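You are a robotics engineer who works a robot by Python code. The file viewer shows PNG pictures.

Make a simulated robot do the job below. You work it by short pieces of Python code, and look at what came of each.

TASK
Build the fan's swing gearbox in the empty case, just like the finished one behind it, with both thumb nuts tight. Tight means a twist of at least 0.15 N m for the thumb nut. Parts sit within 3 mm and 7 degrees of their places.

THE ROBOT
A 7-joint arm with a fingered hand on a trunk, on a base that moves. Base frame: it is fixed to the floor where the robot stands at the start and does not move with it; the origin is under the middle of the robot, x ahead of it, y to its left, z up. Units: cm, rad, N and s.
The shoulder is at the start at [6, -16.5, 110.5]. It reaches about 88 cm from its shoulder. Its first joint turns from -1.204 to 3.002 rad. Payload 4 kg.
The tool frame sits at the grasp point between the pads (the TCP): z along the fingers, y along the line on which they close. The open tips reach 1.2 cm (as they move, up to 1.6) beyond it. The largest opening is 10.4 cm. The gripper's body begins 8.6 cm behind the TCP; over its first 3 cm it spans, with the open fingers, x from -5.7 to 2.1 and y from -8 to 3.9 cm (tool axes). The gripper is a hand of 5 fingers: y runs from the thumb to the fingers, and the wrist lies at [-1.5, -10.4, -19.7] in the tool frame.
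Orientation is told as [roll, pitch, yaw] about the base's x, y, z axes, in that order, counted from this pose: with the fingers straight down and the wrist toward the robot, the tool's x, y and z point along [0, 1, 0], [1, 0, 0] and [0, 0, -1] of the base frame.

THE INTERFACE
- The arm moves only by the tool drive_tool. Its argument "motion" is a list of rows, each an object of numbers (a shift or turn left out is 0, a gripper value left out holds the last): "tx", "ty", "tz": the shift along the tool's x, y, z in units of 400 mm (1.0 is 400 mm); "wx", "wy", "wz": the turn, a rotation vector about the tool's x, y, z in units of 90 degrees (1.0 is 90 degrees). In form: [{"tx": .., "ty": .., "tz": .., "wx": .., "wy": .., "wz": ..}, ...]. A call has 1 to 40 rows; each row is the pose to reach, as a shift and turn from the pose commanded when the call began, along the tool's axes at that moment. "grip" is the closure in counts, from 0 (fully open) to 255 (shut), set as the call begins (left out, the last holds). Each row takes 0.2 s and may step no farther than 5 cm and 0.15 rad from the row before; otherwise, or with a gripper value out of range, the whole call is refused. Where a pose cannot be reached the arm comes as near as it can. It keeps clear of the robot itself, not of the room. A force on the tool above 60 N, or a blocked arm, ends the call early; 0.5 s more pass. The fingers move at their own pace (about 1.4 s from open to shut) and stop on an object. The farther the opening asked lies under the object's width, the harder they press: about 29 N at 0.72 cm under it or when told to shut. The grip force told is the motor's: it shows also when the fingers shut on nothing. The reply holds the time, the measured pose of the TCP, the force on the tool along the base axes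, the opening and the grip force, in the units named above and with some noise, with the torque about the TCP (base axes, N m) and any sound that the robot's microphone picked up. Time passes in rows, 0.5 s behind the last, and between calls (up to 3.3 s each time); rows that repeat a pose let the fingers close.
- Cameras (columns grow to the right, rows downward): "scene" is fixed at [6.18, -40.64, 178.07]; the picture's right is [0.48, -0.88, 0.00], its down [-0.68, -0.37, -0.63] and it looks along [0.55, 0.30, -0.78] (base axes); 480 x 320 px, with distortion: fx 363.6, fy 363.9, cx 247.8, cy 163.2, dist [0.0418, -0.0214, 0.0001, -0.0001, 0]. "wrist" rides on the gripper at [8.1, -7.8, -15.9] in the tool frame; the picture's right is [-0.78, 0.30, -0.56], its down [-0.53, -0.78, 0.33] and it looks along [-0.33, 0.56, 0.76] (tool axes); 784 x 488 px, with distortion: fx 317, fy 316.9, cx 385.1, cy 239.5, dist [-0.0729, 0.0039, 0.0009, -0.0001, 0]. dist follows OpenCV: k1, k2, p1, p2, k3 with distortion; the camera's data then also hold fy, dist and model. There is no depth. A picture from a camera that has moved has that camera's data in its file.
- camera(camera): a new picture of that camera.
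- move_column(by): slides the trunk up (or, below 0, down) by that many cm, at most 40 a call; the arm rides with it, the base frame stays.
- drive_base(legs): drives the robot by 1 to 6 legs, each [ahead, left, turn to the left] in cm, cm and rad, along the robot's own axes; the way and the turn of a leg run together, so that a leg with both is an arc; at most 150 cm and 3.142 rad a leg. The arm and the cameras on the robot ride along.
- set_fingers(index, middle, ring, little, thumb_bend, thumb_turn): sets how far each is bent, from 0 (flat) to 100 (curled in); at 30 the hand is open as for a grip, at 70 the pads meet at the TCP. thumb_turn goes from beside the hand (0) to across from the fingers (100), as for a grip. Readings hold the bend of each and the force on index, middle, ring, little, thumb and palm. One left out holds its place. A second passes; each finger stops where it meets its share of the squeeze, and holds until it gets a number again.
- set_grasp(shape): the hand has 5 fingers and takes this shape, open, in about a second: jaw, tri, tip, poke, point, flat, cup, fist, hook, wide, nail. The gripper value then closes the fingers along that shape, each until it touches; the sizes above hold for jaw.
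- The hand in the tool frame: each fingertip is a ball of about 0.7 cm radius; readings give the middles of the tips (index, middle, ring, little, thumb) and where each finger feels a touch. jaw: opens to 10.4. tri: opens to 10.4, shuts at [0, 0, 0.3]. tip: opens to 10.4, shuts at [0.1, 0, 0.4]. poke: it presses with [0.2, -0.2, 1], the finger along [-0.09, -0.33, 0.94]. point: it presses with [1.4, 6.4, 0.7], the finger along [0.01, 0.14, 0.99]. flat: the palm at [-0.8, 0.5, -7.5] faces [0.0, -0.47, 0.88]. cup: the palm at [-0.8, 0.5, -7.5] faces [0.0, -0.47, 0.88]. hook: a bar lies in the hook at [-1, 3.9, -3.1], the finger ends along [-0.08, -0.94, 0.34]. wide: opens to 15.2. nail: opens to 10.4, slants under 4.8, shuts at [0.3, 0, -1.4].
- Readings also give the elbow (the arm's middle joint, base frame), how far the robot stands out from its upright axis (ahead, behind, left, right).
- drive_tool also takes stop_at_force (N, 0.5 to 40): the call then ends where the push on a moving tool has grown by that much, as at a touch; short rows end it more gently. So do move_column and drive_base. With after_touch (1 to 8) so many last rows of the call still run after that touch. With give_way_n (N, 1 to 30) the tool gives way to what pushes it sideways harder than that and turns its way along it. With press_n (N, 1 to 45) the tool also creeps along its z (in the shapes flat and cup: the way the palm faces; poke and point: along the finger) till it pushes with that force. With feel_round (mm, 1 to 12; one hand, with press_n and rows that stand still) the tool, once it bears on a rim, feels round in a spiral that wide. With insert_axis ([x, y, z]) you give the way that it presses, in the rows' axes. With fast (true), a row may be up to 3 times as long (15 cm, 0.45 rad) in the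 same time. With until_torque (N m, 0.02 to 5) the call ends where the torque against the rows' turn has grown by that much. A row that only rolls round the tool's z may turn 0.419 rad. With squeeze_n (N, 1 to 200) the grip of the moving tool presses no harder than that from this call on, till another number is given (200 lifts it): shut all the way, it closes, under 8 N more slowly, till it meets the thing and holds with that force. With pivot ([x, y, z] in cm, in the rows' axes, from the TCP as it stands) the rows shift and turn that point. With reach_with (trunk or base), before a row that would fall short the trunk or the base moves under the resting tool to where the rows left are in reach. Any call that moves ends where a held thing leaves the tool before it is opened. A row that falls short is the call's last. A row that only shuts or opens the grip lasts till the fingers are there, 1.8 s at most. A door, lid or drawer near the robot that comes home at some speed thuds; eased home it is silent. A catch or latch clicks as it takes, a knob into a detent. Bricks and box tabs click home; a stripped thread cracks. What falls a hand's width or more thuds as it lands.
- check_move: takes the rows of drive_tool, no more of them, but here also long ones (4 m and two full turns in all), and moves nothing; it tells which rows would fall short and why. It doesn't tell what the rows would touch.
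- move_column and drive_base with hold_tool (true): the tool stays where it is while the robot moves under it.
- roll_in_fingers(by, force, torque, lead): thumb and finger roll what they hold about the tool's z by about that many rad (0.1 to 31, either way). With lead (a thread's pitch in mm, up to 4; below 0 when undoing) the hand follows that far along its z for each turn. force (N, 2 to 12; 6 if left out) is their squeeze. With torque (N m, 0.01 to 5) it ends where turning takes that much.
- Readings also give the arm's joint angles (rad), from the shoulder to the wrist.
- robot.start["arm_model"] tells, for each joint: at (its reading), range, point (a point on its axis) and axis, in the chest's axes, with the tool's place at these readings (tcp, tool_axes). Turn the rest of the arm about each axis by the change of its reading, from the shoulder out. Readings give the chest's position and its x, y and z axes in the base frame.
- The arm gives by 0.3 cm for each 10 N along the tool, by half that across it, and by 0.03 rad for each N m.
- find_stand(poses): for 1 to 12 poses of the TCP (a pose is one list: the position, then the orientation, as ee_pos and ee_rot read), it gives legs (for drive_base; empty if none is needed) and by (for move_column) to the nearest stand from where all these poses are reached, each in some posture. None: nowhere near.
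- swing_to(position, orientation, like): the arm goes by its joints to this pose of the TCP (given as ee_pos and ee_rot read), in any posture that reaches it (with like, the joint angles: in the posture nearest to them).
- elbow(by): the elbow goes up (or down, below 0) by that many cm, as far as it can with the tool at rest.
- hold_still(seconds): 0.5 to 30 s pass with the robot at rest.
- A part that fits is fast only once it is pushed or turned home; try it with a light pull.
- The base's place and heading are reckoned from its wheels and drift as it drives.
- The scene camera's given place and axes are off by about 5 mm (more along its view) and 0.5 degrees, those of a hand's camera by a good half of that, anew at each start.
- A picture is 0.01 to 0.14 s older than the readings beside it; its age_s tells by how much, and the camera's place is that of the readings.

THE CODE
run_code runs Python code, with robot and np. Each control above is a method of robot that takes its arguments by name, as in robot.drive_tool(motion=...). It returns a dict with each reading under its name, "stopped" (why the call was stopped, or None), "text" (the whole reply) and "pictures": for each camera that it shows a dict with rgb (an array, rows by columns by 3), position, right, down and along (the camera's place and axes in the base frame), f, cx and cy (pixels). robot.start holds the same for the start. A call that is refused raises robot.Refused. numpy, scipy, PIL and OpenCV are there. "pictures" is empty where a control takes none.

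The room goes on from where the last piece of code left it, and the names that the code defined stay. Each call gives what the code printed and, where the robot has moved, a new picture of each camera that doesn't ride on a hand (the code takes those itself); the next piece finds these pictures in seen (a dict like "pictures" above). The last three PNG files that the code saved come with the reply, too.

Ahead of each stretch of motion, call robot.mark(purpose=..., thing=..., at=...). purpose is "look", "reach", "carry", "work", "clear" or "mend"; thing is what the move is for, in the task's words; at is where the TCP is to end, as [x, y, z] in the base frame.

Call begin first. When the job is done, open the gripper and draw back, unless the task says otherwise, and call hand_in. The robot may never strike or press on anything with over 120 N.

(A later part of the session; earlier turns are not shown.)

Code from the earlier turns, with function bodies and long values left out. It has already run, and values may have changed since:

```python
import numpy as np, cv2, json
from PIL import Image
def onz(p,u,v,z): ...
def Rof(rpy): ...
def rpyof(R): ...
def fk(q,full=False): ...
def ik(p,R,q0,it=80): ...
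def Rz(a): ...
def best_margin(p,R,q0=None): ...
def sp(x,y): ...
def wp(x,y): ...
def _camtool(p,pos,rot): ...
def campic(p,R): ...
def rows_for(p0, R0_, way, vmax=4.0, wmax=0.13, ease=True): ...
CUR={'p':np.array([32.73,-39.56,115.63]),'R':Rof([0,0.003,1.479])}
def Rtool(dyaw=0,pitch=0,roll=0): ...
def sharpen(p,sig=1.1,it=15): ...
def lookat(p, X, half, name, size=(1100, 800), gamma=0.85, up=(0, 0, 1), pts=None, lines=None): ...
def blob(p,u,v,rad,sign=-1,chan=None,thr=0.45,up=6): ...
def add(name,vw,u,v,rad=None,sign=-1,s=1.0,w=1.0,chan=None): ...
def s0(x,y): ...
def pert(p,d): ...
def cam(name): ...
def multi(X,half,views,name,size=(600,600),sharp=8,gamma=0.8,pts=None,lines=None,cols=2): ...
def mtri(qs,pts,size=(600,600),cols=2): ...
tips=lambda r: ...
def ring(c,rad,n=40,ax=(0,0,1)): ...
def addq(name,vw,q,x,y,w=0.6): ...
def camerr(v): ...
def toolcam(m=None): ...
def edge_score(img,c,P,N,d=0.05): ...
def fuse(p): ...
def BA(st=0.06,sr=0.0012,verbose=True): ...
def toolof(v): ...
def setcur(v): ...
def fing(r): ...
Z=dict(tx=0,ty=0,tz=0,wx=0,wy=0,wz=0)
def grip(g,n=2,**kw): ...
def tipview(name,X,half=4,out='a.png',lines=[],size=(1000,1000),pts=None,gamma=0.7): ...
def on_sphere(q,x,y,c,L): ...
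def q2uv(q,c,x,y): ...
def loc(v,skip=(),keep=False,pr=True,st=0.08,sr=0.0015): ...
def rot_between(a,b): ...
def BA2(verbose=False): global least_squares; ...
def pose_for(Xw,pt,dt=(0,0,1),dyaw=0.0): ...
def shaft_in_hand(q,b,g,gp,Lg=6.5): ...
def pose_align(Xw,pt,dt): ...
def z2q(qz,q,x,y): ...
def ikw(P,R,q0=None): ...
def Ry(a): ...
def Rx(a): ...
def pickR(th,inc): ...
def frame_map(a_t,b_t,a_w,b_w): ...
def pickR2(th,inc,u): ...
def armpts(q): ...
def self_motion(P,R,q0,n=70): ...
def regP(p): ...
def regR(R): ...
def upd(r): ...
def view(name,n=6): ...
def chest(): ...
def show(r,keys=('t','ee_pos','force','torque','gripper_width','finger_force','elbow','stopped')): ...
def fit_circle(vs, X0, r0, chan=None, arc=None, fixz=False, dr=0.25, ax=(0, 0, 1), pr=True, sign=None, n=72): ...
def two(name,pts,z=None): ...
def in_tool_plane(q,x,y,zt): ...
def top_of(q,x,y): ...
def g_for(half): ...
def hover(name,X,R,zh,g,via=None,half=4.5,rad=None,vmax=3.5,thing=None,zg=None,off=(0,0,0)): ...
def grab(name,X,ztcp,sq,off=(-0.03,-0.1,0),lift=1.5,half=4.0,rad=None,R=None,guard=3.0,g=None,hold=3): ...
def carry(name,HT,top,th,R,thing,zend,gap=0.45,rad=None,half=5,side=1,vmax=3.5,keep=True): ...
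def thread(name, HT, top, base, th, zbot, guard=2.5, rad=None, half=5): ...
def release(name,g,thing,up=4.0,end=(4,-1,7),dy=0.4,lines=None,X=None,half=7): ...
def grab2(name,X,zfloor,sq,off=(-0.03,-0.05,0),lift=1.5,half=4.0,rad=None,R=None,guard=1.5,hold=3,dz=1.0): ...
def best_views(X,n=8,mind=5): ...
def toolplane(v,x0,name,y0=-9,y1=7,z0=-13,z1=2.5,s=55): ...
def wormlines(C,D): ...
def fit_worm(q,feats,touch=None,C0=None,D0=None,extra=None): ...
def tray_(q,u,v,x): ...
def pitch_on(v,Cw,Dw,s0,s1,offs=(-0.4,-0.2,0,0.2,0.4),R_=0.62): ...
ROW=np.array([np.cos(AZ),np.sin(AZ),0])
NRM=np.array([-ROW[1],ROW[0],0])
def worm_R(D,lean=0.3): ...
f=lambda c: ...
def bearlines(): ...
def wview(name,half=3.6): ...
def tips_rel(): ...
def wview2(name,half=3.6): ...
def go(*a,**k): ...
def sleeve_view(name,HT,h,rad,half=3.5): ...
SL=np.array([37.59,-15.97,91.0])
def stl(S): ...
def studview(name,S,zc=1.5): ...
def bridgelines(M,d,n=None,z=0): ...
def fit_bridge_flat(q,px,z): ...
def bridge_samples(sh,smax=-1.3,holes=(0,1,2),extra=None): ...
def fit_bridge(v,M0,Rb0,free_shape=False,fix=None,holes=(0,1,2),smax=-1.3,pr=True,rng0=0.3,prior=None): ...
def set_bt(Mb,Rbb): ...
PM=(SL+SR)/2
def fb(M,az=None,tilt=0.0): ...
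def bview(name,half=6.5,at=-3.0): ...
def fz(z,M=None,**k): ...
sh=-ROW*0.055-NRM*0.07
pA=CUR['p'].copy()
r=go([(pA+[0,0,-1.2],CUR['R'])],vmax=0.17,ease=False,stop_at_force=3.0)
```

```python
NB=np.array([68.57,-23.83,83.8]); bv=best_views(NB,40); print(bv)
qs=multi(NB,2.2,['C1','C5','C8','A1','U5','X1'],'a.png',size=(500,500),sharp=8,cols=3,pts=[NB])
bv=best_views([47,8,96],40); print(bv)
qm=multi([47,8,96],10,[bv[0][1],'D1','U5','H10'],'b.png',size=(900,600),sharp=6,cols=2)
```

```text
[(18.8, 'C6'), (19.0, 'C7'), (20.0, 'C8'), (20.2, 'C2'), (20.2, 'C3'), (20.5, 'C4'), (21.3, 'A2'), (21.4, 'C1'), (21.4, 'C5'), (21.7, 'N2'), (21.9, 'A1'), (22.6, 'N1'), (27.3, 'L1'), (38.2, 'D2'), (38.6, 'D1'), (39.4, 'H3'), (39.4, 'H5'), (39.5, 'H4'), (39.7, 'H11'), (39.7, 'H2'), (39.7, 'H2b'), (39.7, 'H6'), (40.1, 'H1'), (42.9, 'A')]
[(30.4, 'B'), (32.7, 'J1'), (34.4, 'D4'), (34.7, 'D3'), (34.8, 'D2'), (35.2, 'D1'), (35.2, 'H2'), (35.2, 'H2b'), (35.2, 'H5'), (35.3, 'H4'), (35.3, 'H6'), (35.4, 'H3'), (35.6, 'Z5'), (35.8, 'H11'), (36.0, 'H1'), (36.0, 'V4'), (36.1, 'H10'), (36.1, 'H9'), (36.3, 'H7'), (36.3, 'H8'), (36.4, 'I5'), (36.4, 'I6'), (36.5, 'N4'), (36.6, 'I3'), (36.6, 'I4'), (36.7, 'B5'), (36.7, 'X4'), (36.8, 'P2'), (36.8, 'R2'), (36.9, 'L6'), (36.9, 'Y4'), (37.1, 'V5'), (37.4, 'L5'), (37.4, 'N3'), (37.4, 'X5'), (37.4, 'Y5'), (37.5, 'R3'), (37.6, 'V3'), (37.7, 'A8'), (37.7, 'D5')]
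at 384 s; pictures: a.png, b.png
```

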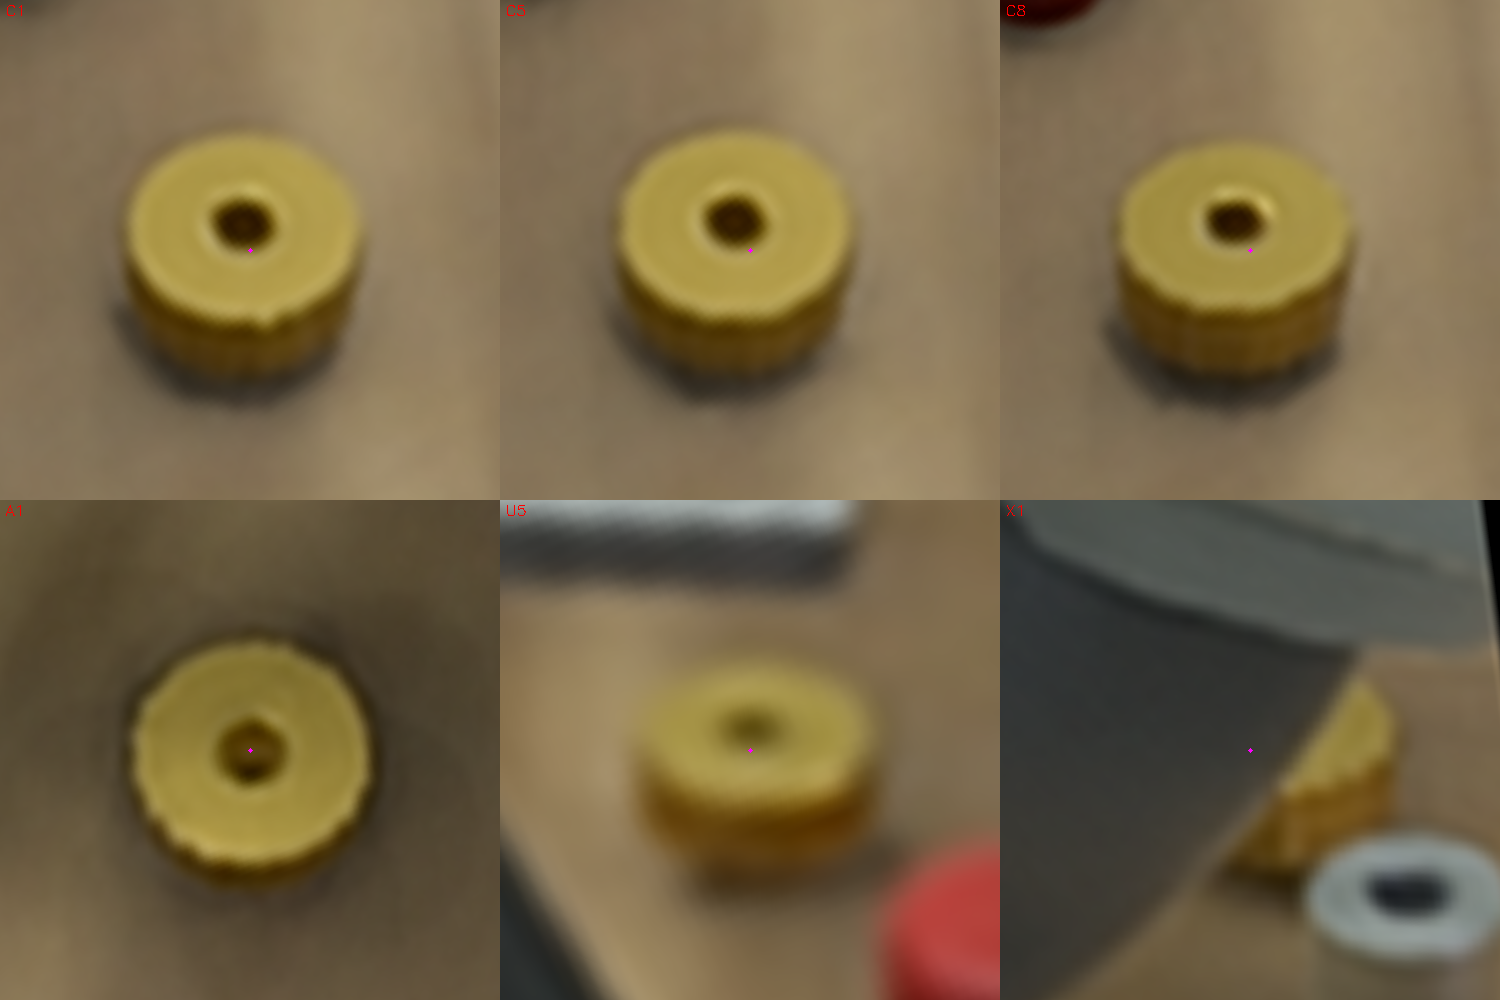

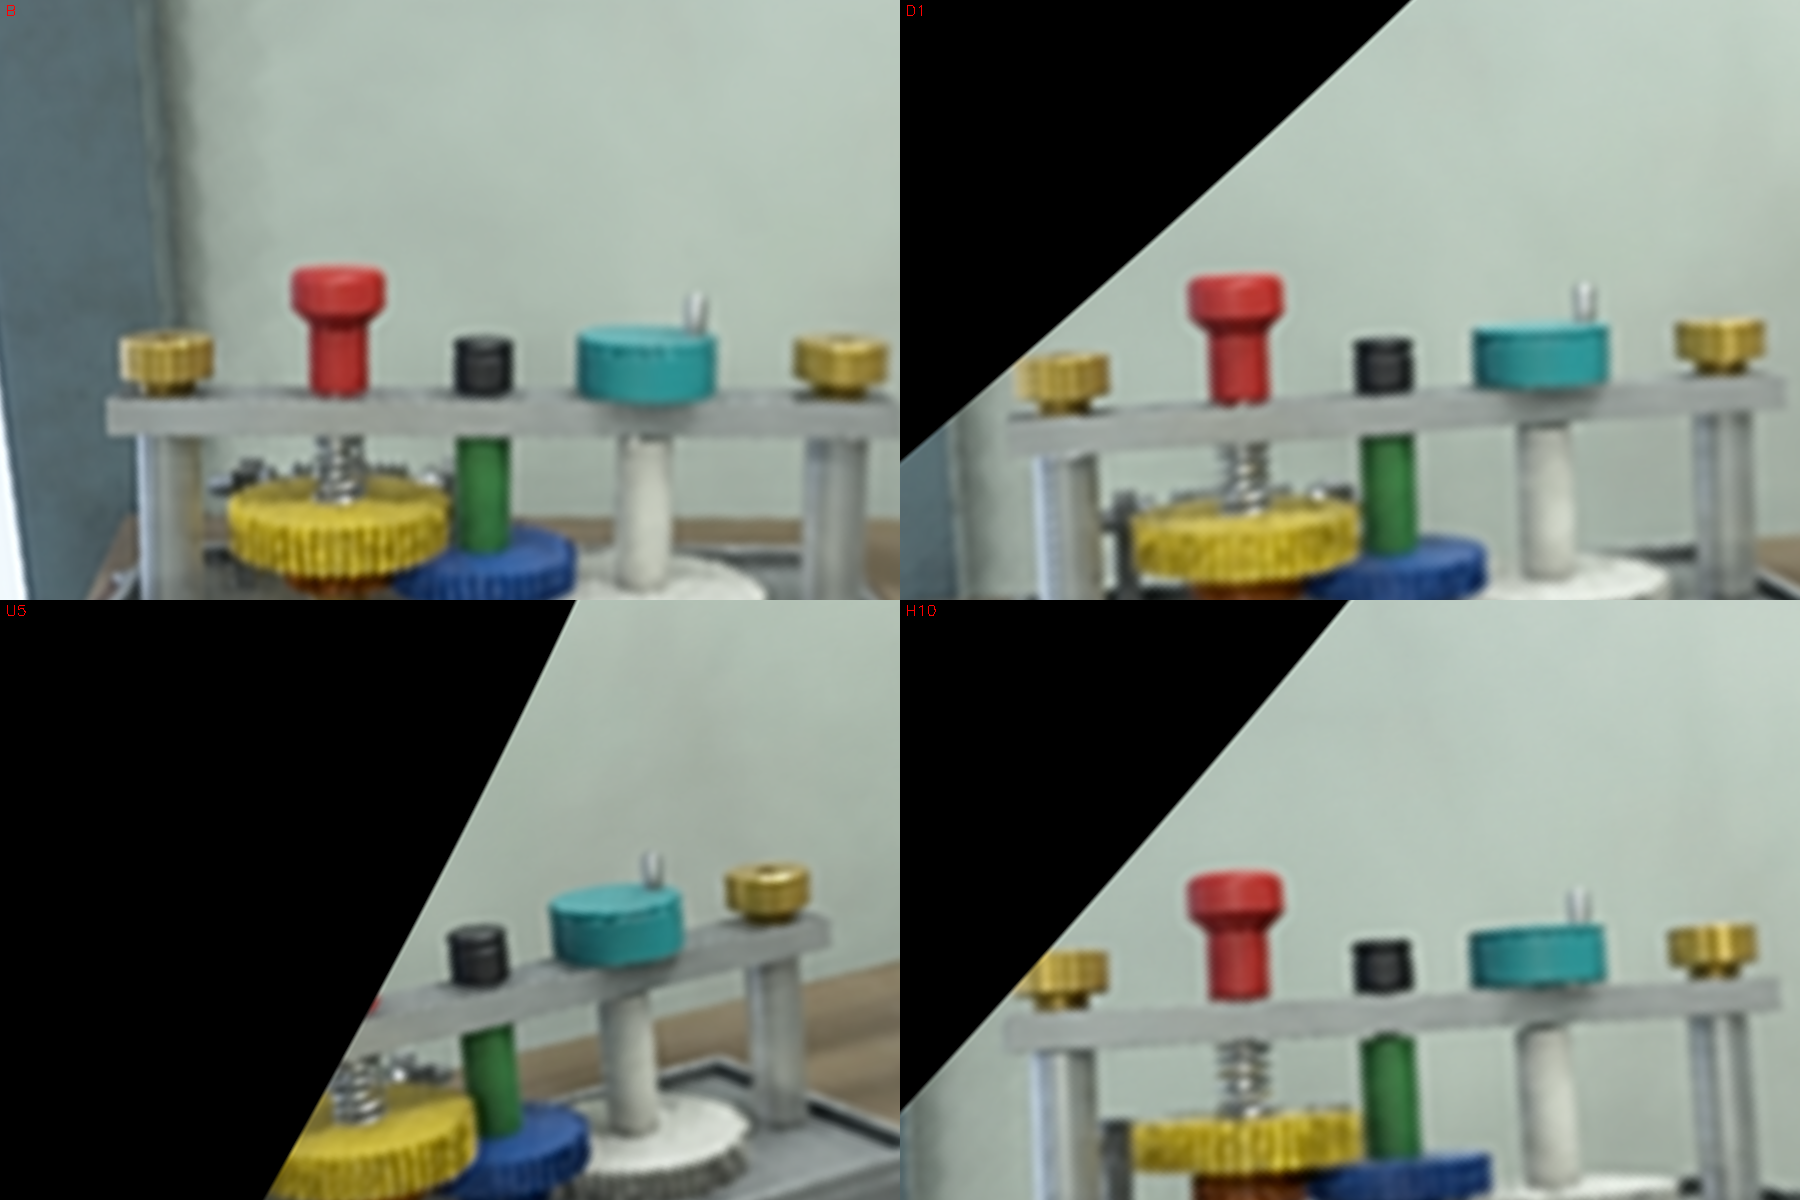

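```python
NB,e=mtri(qs,[(243,224),(735,221),(1235,222),(252,751),(752,728)],(500,500),3); print(NB,e)
robot.mark(purpose='reach',thing='the first thumb nut',at=[68.5,-23.9,84.1])
r=robot.set_grasp(shape='tip'); upd(r)
q=hover('E1',NB,Rtool(0.2,-0.02),86.0,g_for(2.2),rad=1.03,thing='the first thumb nut',zg=84.1,vmax=3.2,half=4.0,off=(0.08,0,0))
```

```text
[ 68.4726227  -23.89535018  84.08316818] 7.1
{'t': 388.0, 'ee_pos': [68.77, -23.77, 86.0], 'force': [-0.7, -0.3, -0.3], 'torque': [0.03, -0.01, 0.03], 'gripper_width': 3.08, 'finger_force': 0.0, 'elbow': [91.34, -55.7, 117.96], 'stopped': None}
  err [0.22 0.12 0.  ] [-0.002  0.003  0.   ] q [1.157, 1.353, -1.696, 2.203, 0.545, -0.785, 1.082]
  tips [-0.04, 2.12, 0.39] [0.01, -2.29, 0.31] mid [-0.85, -0.37, -4.8] ff [0.0, 0.0, 0.0, 0.1, 0.0, 0.0] bend [58.0, 93.0, 95.0, 96.0, 58.0, 100.0]
 loc E1 [ 68.55 -23.8   86.13] vs reading [-0.22 -0.03  0.13] [ 0.0028 -0.0194  1.6822] {'cBR': 0.1, 'cFR': 0.1, 's1b': 0.0, 's2b': 0.0}
at 388 s; pictures: scene, a.png
```

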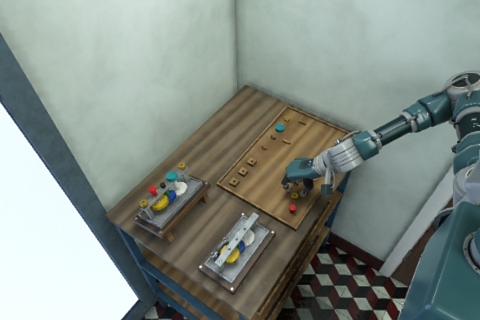

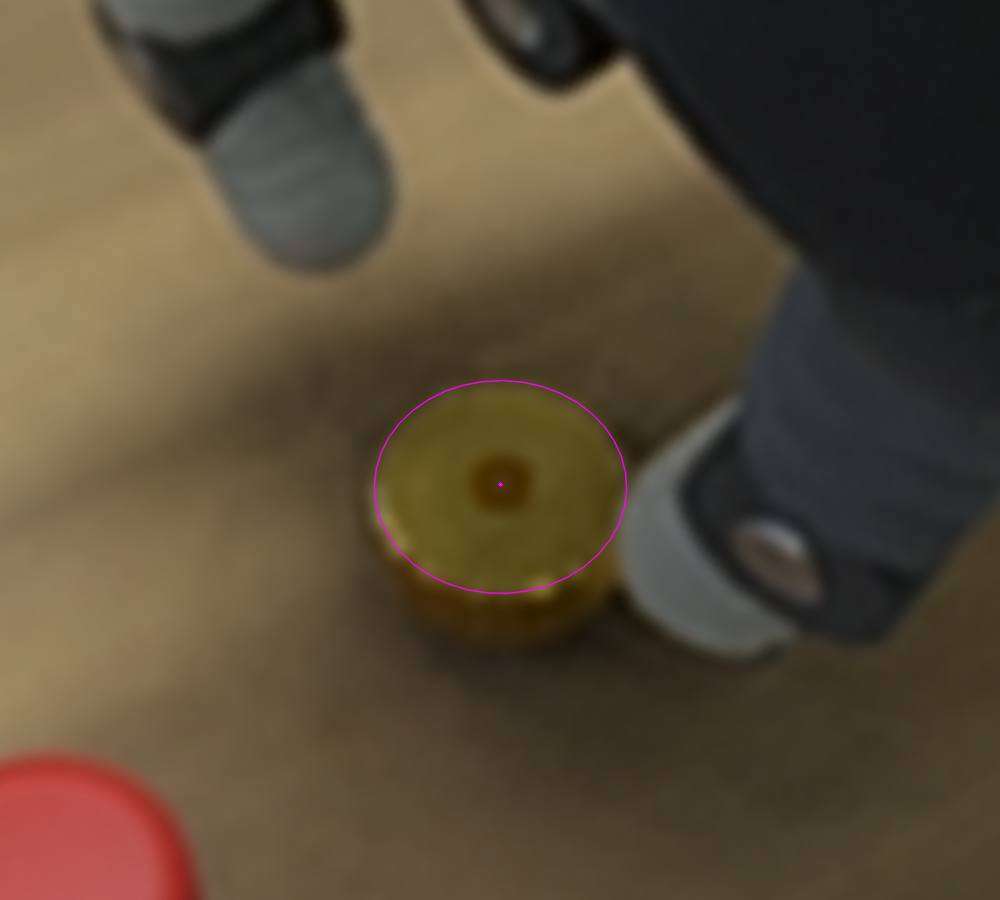

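```python
X=onz(q,501,484,84.05); print(X); CUR['thing']='the first thumb nut'
q=grab('E2',X,84.12,5.0,off=(0.03,-0.08,0),rad=1.02,half=3.5,R=Rtool(0.2,-0.02),guard=4.0)
```

```text
[ 68.48955448 -23.88700423  84.05      ]
{'t': 389.7, 'ee_pos': [68.77, -23.9, 84.07], 'force': [0.6, 0.3, 1.2], 'torque': [0.01, 0.02, 0.0], 'gripper_width': 3.08, 'finger_force': 0.0, 'elbow': [91.57, -55.04, 117.58], 'stopped': None}
  err [ 0.26 -0.1  -0.05] [-0.002  0.003  0.   ] q [1.155, 1.326, -1.758, 2.171, 0.464, -0.752, 1.145]
  tips [-0.07, 1.63, 0.4] [0.0, -1.56, 0.3] mid [-0.78, -0.42, -5.6] ff [4.4, 0.1, 0.0, 0.0, 4.5, 0.0] bend [63.0, 99.0, 100.0, 100.0, 64.0, 100.0]
[[0.0, 1.1, 0.38], None, None, None, [0.11, -1.0, 0.33]]
  tips [-0.07, 1.63, 0.4] [0.0, -1.56, 0.3] mid [-0.88, -0.28, -5.71] ff [4.5, 0.0, 0.0, 0.0, 4.5, 0.0] bend [63.0, 99.0, 100.0, 100.0, 64.0, 100.0]
[[0.04, 1.03, 0.5], None, None, None, [0.09, -0.98, 0.32]] None
 loc E2 [ 68.47 -23.91  85.52] vs reading [-0.03 -0.03  0.06] [ 0.0023 -0.0181  1.6827] {'cBR': 0.1, 'cFR': 0.1, 's1b': 0.1, 's2b': 0.0}
at 393 s; pictures: scene, a.png
```

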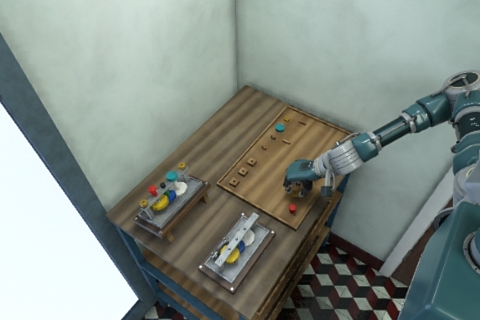

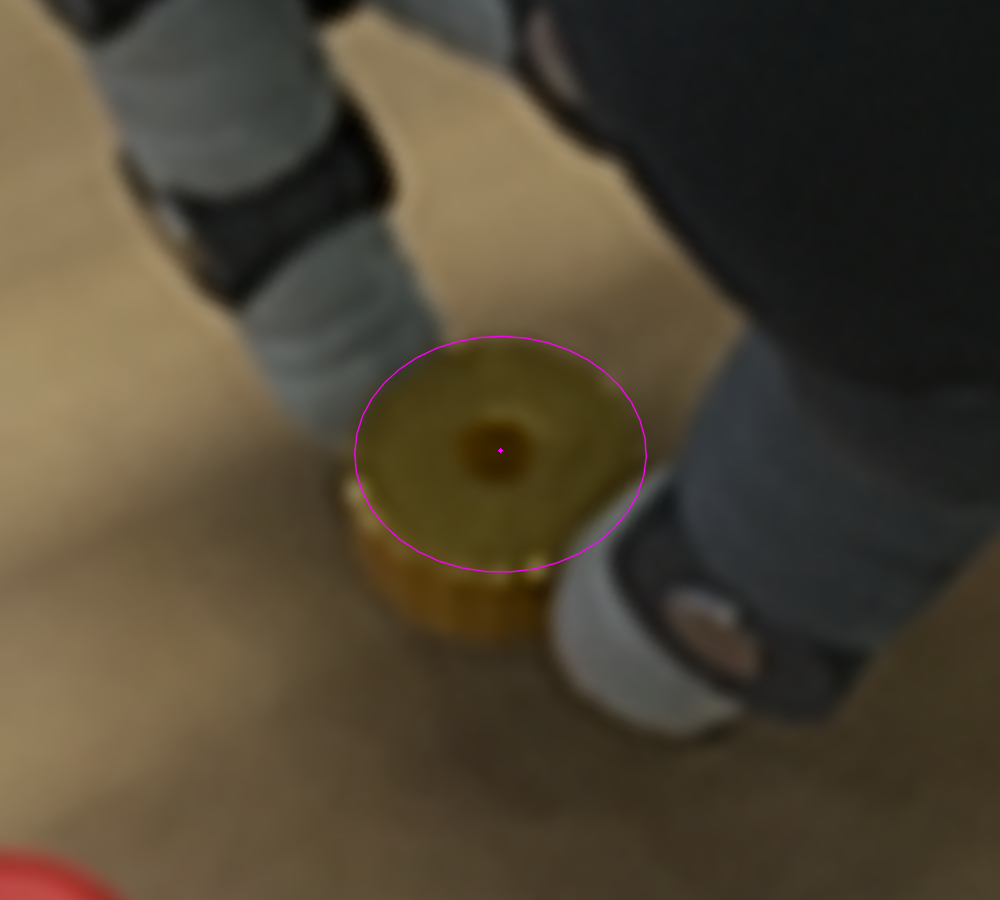

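```python
HT=in_tool_plane(q,497,451,-0.02); print(HT)
def nutview(name,S,half=3.0,z=None):
    p=view(name,12); loc(name); Hw=CUR['p']+CUR['R']@HT; print('top',np.round(Hw,2),'off',np.round(Hw[:2]-S[:2],2)); z=Hw[2] if z is None else z
    q=lookat(sharpen(cam(name),1,6),np.r_[S[:2],z-0.8],half,'a.png',(900,900),0.7,pts=[np.r_[S[:2],z]],lines=[ring([S[0],S[1],z],1.02),ring([S[0],S[1],z-0.8],1.02),ring([S[0],S[1],z],0.25),ring([S[0],S[1],89.93],0.26)])
    Image.fromarray(np.hstack([q['rgb'],q['drawn']])).save('a.png'); return q
q=carry('E3',HT,SL+[0,0,0.1],1.2,Rtool(0.15,-0.015),'the first thumb nut',92.0,rad=1.02,half=4.0,gap=0.35)
q=nutview('E3',SL)
```

```text
[ 0.04658702 -0.02127398 -0.02      ]
{'t': 396.1, 'ee_pos': [37.72, -15.75, 92.65], 'force': [-0.3, 0.5, -0.3], 'torque': [-0.03, -0.01, 0.0], 'gripper_width': 1.66, 'finger_force': 5.0, 'elbow': [71.54, -30.81, 113.92], 'stopped': None}
  err [ 0.08  0.2  -0.08] [ 0.005 -0.006 -0.002] q [1.328, 0.363, -1.62, 1.962, 0.641, -1.478, 1.501]
  tips [-0.07, 1.63, 0.4] [0.0, -1.56, 0.3] mid [-0.88, -0.28, -5.71] ff [4.4, 0.0, 0.1, 0.0, 4.4, 0.1] bend [63.0, 99.0, 100.0, 100.0, 64.0, 100.0]
[[-0.02, 1.19, 0.47], None, None, None, [0.15, -0.97, 0.31]]
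 loc E3 [ 37.77 -15.79  92.64] vs reading [ 0.05 -0.04 -0.01] [-0.0054 -0.0193  1.6283] {'cFL': 0.0, 'mFL': 0.0}
hole top [ 37.72 -15.81  92.66] target [ 37.59 -15.97  91.1 ]
 loc E3 [ 37.77 -15.79  92.64] vs reading [ 0.05 -0.04 -0.01] [-0.0054 -0.0193  1.6283] {'cFL': 0.0, 'mFL': 0.0}
top [ 37.73 -15.81  92.66] off [0.14 0.16]
at 396 s; pictures: scene, a.png
```

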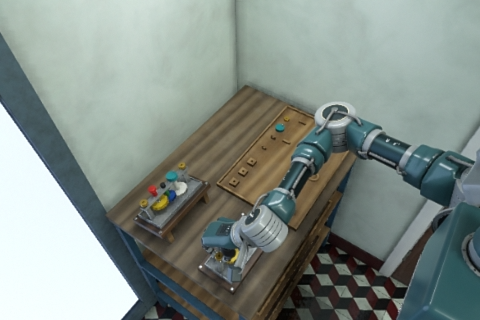

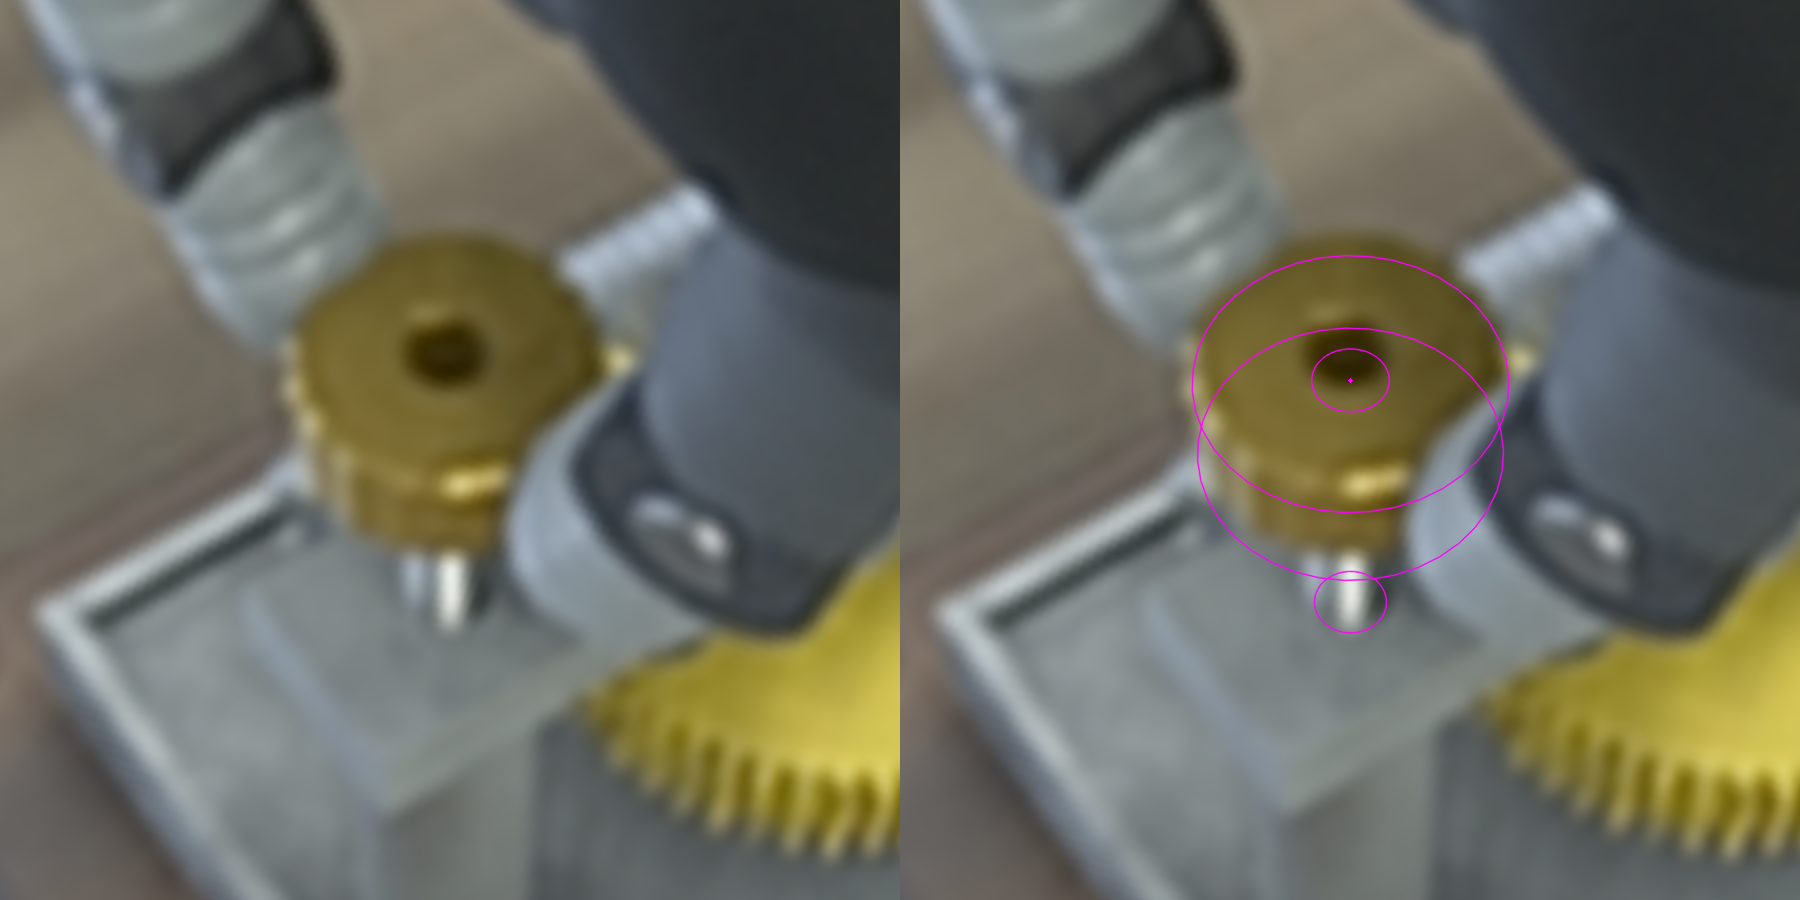

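```python
Hw=onz(q,445,354,92.66); HT=CUR['R'].T@(Hw-CUR['p']); print(Hw,HT)
SLe=SL+NRM*0.05+ROW*0.01
robot.mark(purpose='work',thing='the first thumb nut',at=[37.6,-15.9,91.2])
sh=SLe-Hw; sh[2]=0; pA=CUR['p'].copy()
r=go([(pA+sh+[0,0,-0.1],CUR['R']),(pA+sh+[0,0,-1.5],CUR['R'])],vmax=0.13,ease=False,stop_at_force=2.8); fing(r); print(r.get('touch'))
q=nutview('E4',SLe)
```

```text
[ 37.70196836 -15.79492293  92.66      ] [ 0.0686867  -0.00300634 -0.01946204]
{'t': 399.2, 'ee_pos': [37.61, -16.01, 91.5], 'force': [-0.4, -0.7, 2.2], 'torque': [-0.01, 0.01, -0.01], 'gripper_width': 1.57, 'finger_force': 5.2, 'elbow': [71.54, -30.57, 113.02], 'stopped': "stopped in row 13: the force on the tool changed by as much as was asked; the commanded pose now lies on the row's line, as far along as the tool got"}
  err [-0.06 -0.1   0.36] [-0.    -0.001 -0.   ] q [1.306, 0.36, -1.63, 1.953, 0.616, -1.468, 1.506]
  tips [-0.07, 1.63, 0.4] [-0.01, -1.53, 0.32] mid [-0.88, -0.28, -5.71] ff [4.6, 0.0, 0.0, 0.1, 4.8, 0.1] bend [63.0, 99.0, 100.0, 100.0, 65.0, 100.0]
[[-0.1, 1.14, 0.44], None, None, None, [0.0, -0.99, 0.3]]
 loc E4 [ 37.67 -15.92  91.55] vs reading [0.06 0.09 0.05] [-0.0053 -0.0194  1.6293] {'cFL': 0.1, 'mFL': 0.1}
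top [ 37.6  -15.92  91.57] off [-0.01 -0.  ]
at 399 s; pictures: scene, a.png
```

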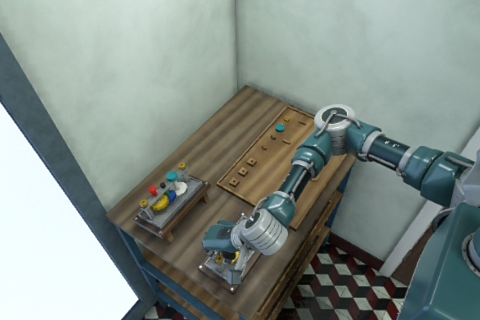

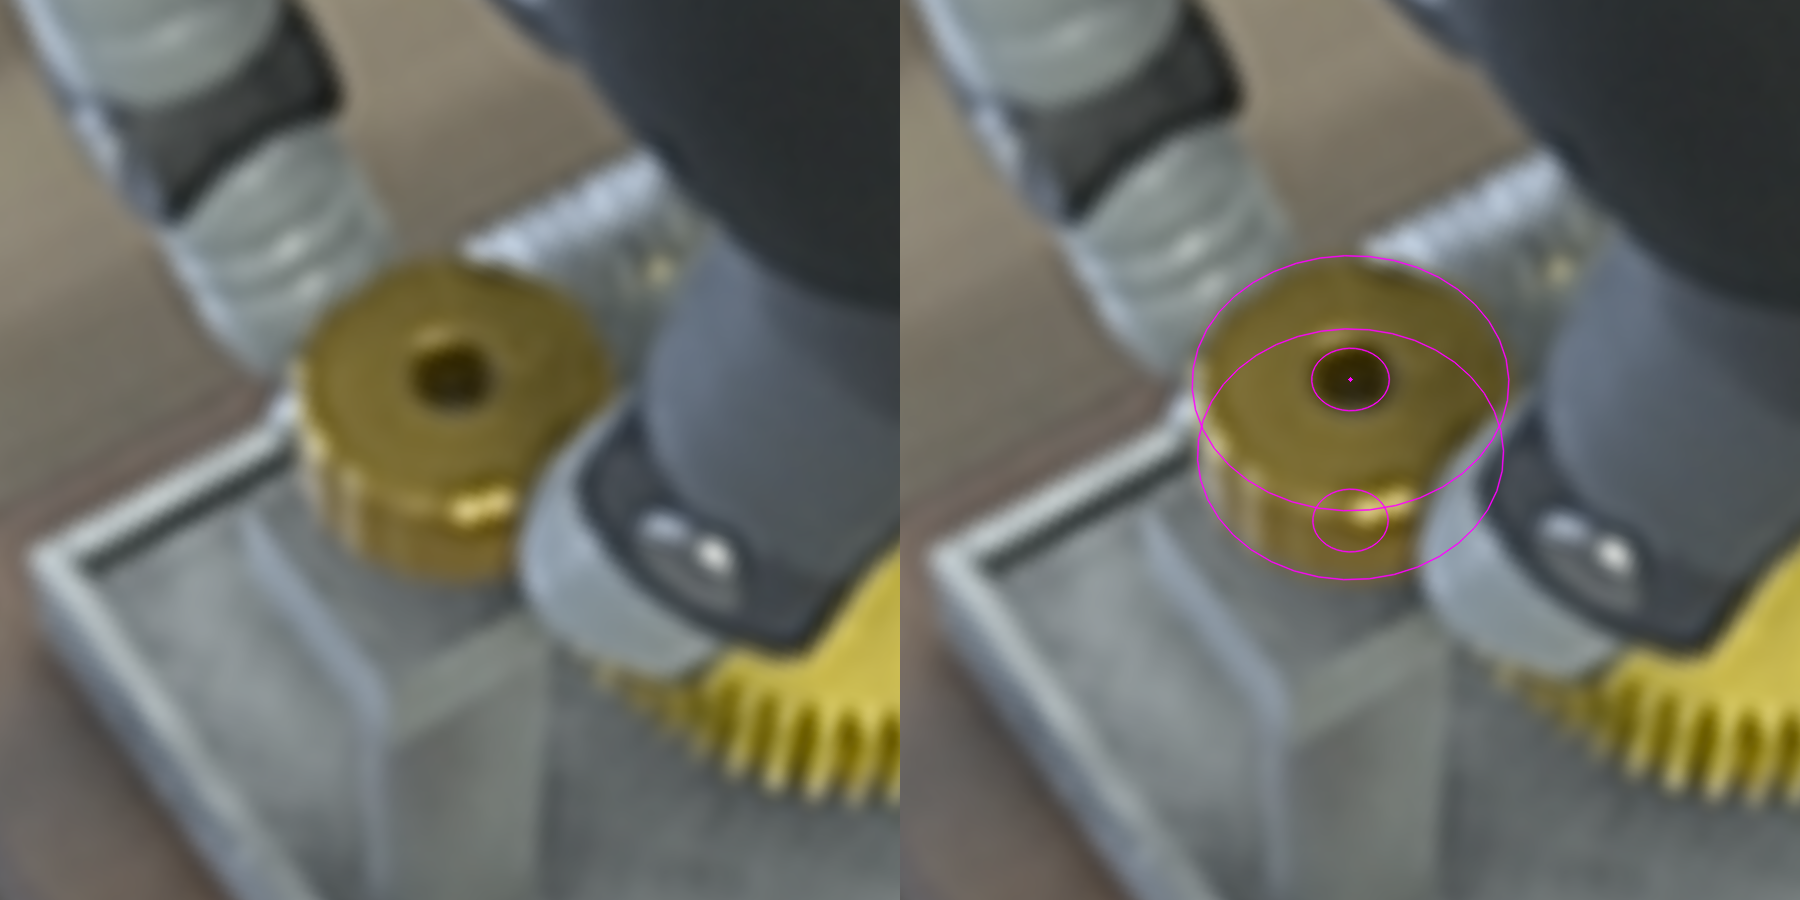

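```python
r=robot.roll_in_fingers(by=12.5,lead=1.0,torque=0.2,force=6); upd(r); print(r['text'])
q=nutview('E5',SLe)
```

```text
t: 433.2
ee_pos: [37.62, -16.08, 91.32]
ee_rot: [-0.006, -0.019, 1.627]
force: [-1.0, 1.0, -0.3]
torque: [0.0, 0.02, -0.01]
gripper_width: 2.1
finger_force: 0.0
shape: tip
bend: [61.0, 94.0, 97.0, 98.0, 65.0, 100.0]
finger forces: [0.1, 0.0, 0.0, 0.1, 0.0, 0.1]
fingertips: [[0.57, 1.77, 0.38], [-0.94, -0.31, -4.91], [-2.51, -0.59, -5.8], [-3.65, -0.69, -6.41], [-0.76, -1.81, 0.29]]
joint angles: [1.3, 0.356, -1.632, 1.95, 0.609, -1.468, 1.508]
elbow: [71.32, -30.42, 112.99]
trunk travel left (down, up): [-71.4, 19.6]
robot x, y, heading: [41.51, -65.16, 1.476]
stands out: [53.2, 24.0, 24.0, 32.4]
chest position: [41.42, -65.04, 121.82]
chest axes: [[0.0934, 0.9956, -0.0027], [-0.9956, 0.0934, 0.0013], [0.0016, 0.0026, 1.0]]
stops so far: 1
fingers rolled: 12.497
strokes: 17
 loc E5 [ 37.62 -15.99  91.33] vs reading [0.   0.09 0.01] [-0.0055 -0.0185  1.6291] {'cFL': 0.1, 'mFL': 0.1}
top [ 37.56 -15.99  91.35] off [-0.05 -0.07]
at 433 s; pictures: scene, a.png
```

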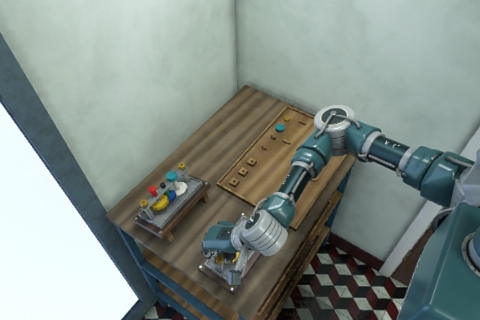

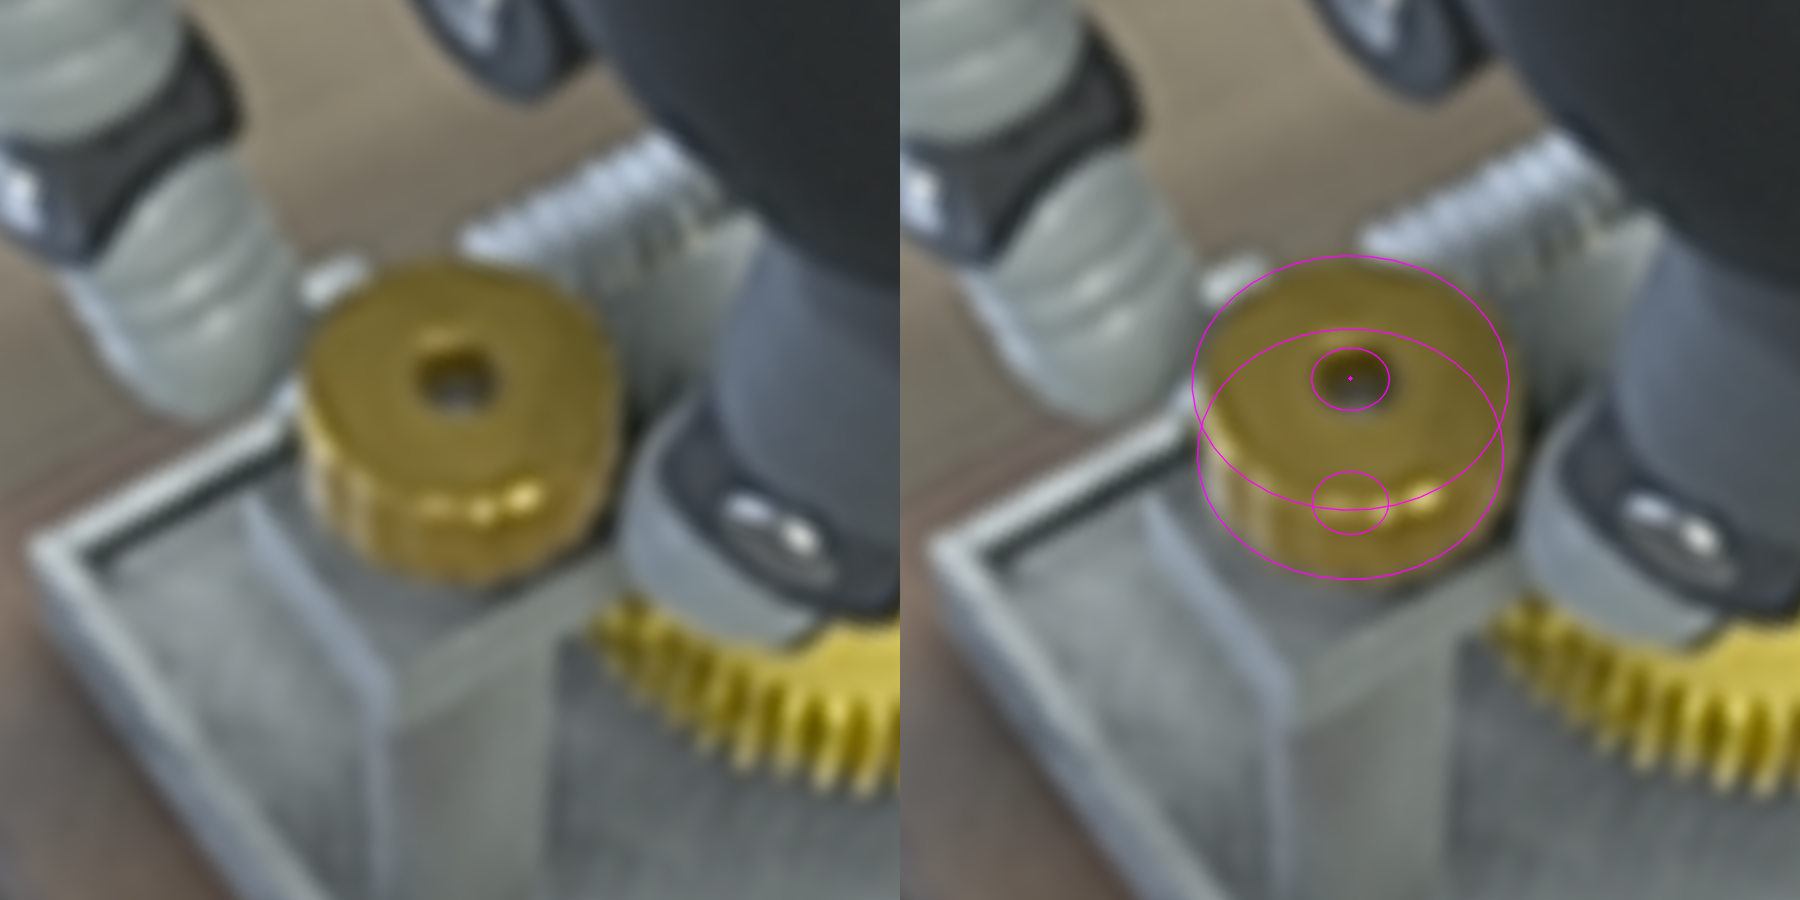

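```python
r=robot.roll_in_fingers(by=20,lead=1.1,torque=0.2,force=6); upd(r); print(r['text'])
q=nutview('E6',SLe,z=91.13)
```

```text
t: 494.6
ee_pos: [37.56, -15.94, 90.98]
ee_rot: [-0.005, -0.019, 1.628]
force: [-0.6, 0.4, -0.8]
mean force: [0.0, -1.15, 0.2]
torque: [0.01, 0.01, 0.01]
gripper_width: 2.51
finger_force: 0.0
shape: tip
bend: [59.0, 94.0, 96.0, 98.0, 62.0, 100.0]
finger forces: [0.0, 0.0, 0.1, 0.1, 0.1, 0.0]
fingertips: [[-0.05, 2.05, 0.42], [-0.82, -0.29, -4.99], [-2.52, -0.66, -5.73], [-3.65, -0.69, -6.41], [-0.01, -1.93, 0.38]]
joint angles: [1.295, 0.358, -1.635, 1.948, 0.602, -1.463, 1.51]
elbow: [71.27, -31.01, 112.91]
trunk travel left (down, up): [-71.4, 19.6]
robot x, y, heading: [41.5, -65.16, 1.477]
stands out: [53.4, 24.0, 24.0, 32.5]
chest position: [41.41, -65.04, 121.82]
chest axes: [[0.0931, 0.9957, -0.0027], [-0.9957, 0.0931, 0.0014], [0.0016, 0.0026, 1.0]]
stops so far: 1
fingers rolled: 19.53
strokes: 30
 loc E6 [ 37.6  -16.01  91.03] vs reading [ 0.04 -0.07  0.05] [-0.0053 -0.0198  1.6288] {'cFL': 0.0, 'mFL': 0.0}
top [ 37.53 -16.01  91.05] off [-0.07 -0.09]
at 495 s; pictures: scene, a.png
```

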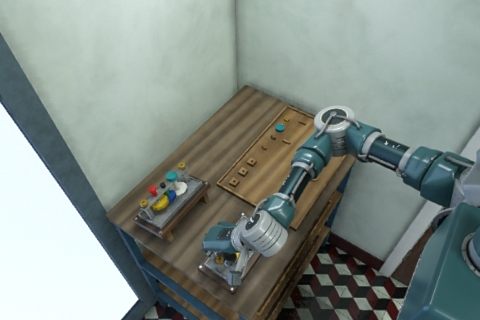

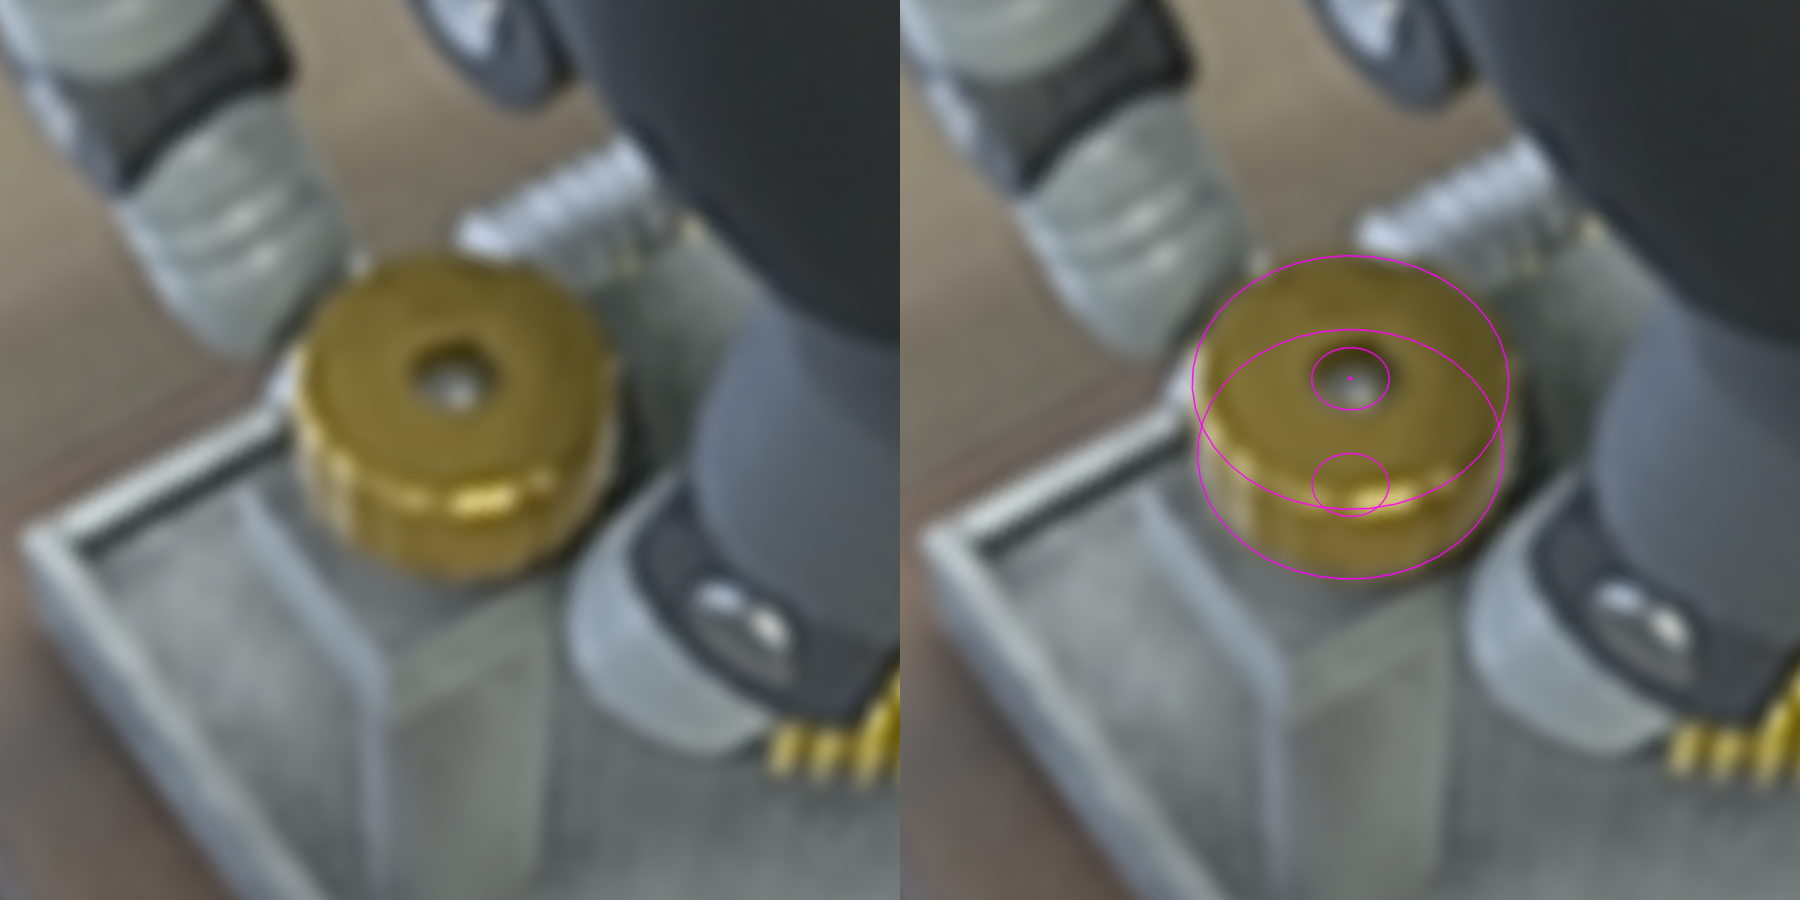

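```python
ax_=onz(q,454,376,91.15); print(ax_)
Rn=Rtool(0.15,-0.01)
r=go([(np.r_[ax_[:2],91.18]-Rn@np.array([0.0,0.02,0]),Rn)],vmax=0.3,ease=False,quiet=True)
r=robot.drive_tool(motion=[Z]*4,grip=255,squeeze_n=24); upd(r); show(r); fing(r); print(r.get('touch'))
def twist(n=22,step=0.05,tq=0.19):
    y0=rpyof(CUR['R'])[2]
    r=robot.drive_tool(motion=[dict(wz=(i+1)*step/(np.pi/2)) for i in range(n)],until_torque=tq); upd(r); show(r); fing(r); print(r.get('touch'),'turned %.3f'%(y0-rpyof(CUR['R'])[2])); return r
r=twist()
p=view('E7',8); loc('E7'); q=lookat(sharpen(cam('E7'),1,6),np.r_[SLe[:2],90.5],3.5,'a.png',(900,900),0.7)
```

```text
[ 37.62640136 -15.93760595  91.15      ]
{'t': 496.9, 'ee_pos': [37.63, -15.95, 91.08], 'force': [2.0, -1.4, -0.4], 'torque': [0.02, 0.01, 0.03], 'gripper_width': 1.64, 'finger_force': 23.8, 'elbow': [71.25, -30.82, 112.98], 'stopped': None}
  tips [0.08, 1.56, 0.32] [0.14, -1.46, 0.35] mid [-0.86, -0.33, -5.67] ff [20.0, 0.1, 0.0, 0.0, 21.2, 0.1] bend [64.0, 100.0, 100.0, 100.0, 64.0, 100.0]
[[0.09, 1.09, 0.33], None, None, None, [-0.03, -1.03, 0.27]]
{'t': 504.7, 'ee_pos': [37.53, -16.04, 91.06], 'force': [0.6, -2.8, 0.5], 'torque': [0.03, 0.01, 0.13], 'gripper_width': 1.6, 'finger_force': 23.5, 'elbow': [60.65, -27.43, 115.01], 'stopped': None}
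  tips [0.08, 1.56, 0.32] [0.04, -1.32, 0.18] mid [-0.75, -0.16, -5.83] ff [23.9, 0.0, 0.0, 0.0, 24.4, 0.0] bend [64.0, 100.0, 100.0, 100.0, 64.0, 100.0]
[[0.04, 1.07, 0.42], None, None, None, [0.1, -0.9, 0.17]] turned 1.089
 loc E7 [ 37.54 -15.91  91.11] vs reading [0.01 0.13 0.05] [ 0.0089 -0.0045  0.5358] {'mFR': 0.5, 'mFL': 0.1, 's1b': 0.1, 's2b': 0.2, 's3b': 0.2}
at 505 s; pictures: scene, a.png
```

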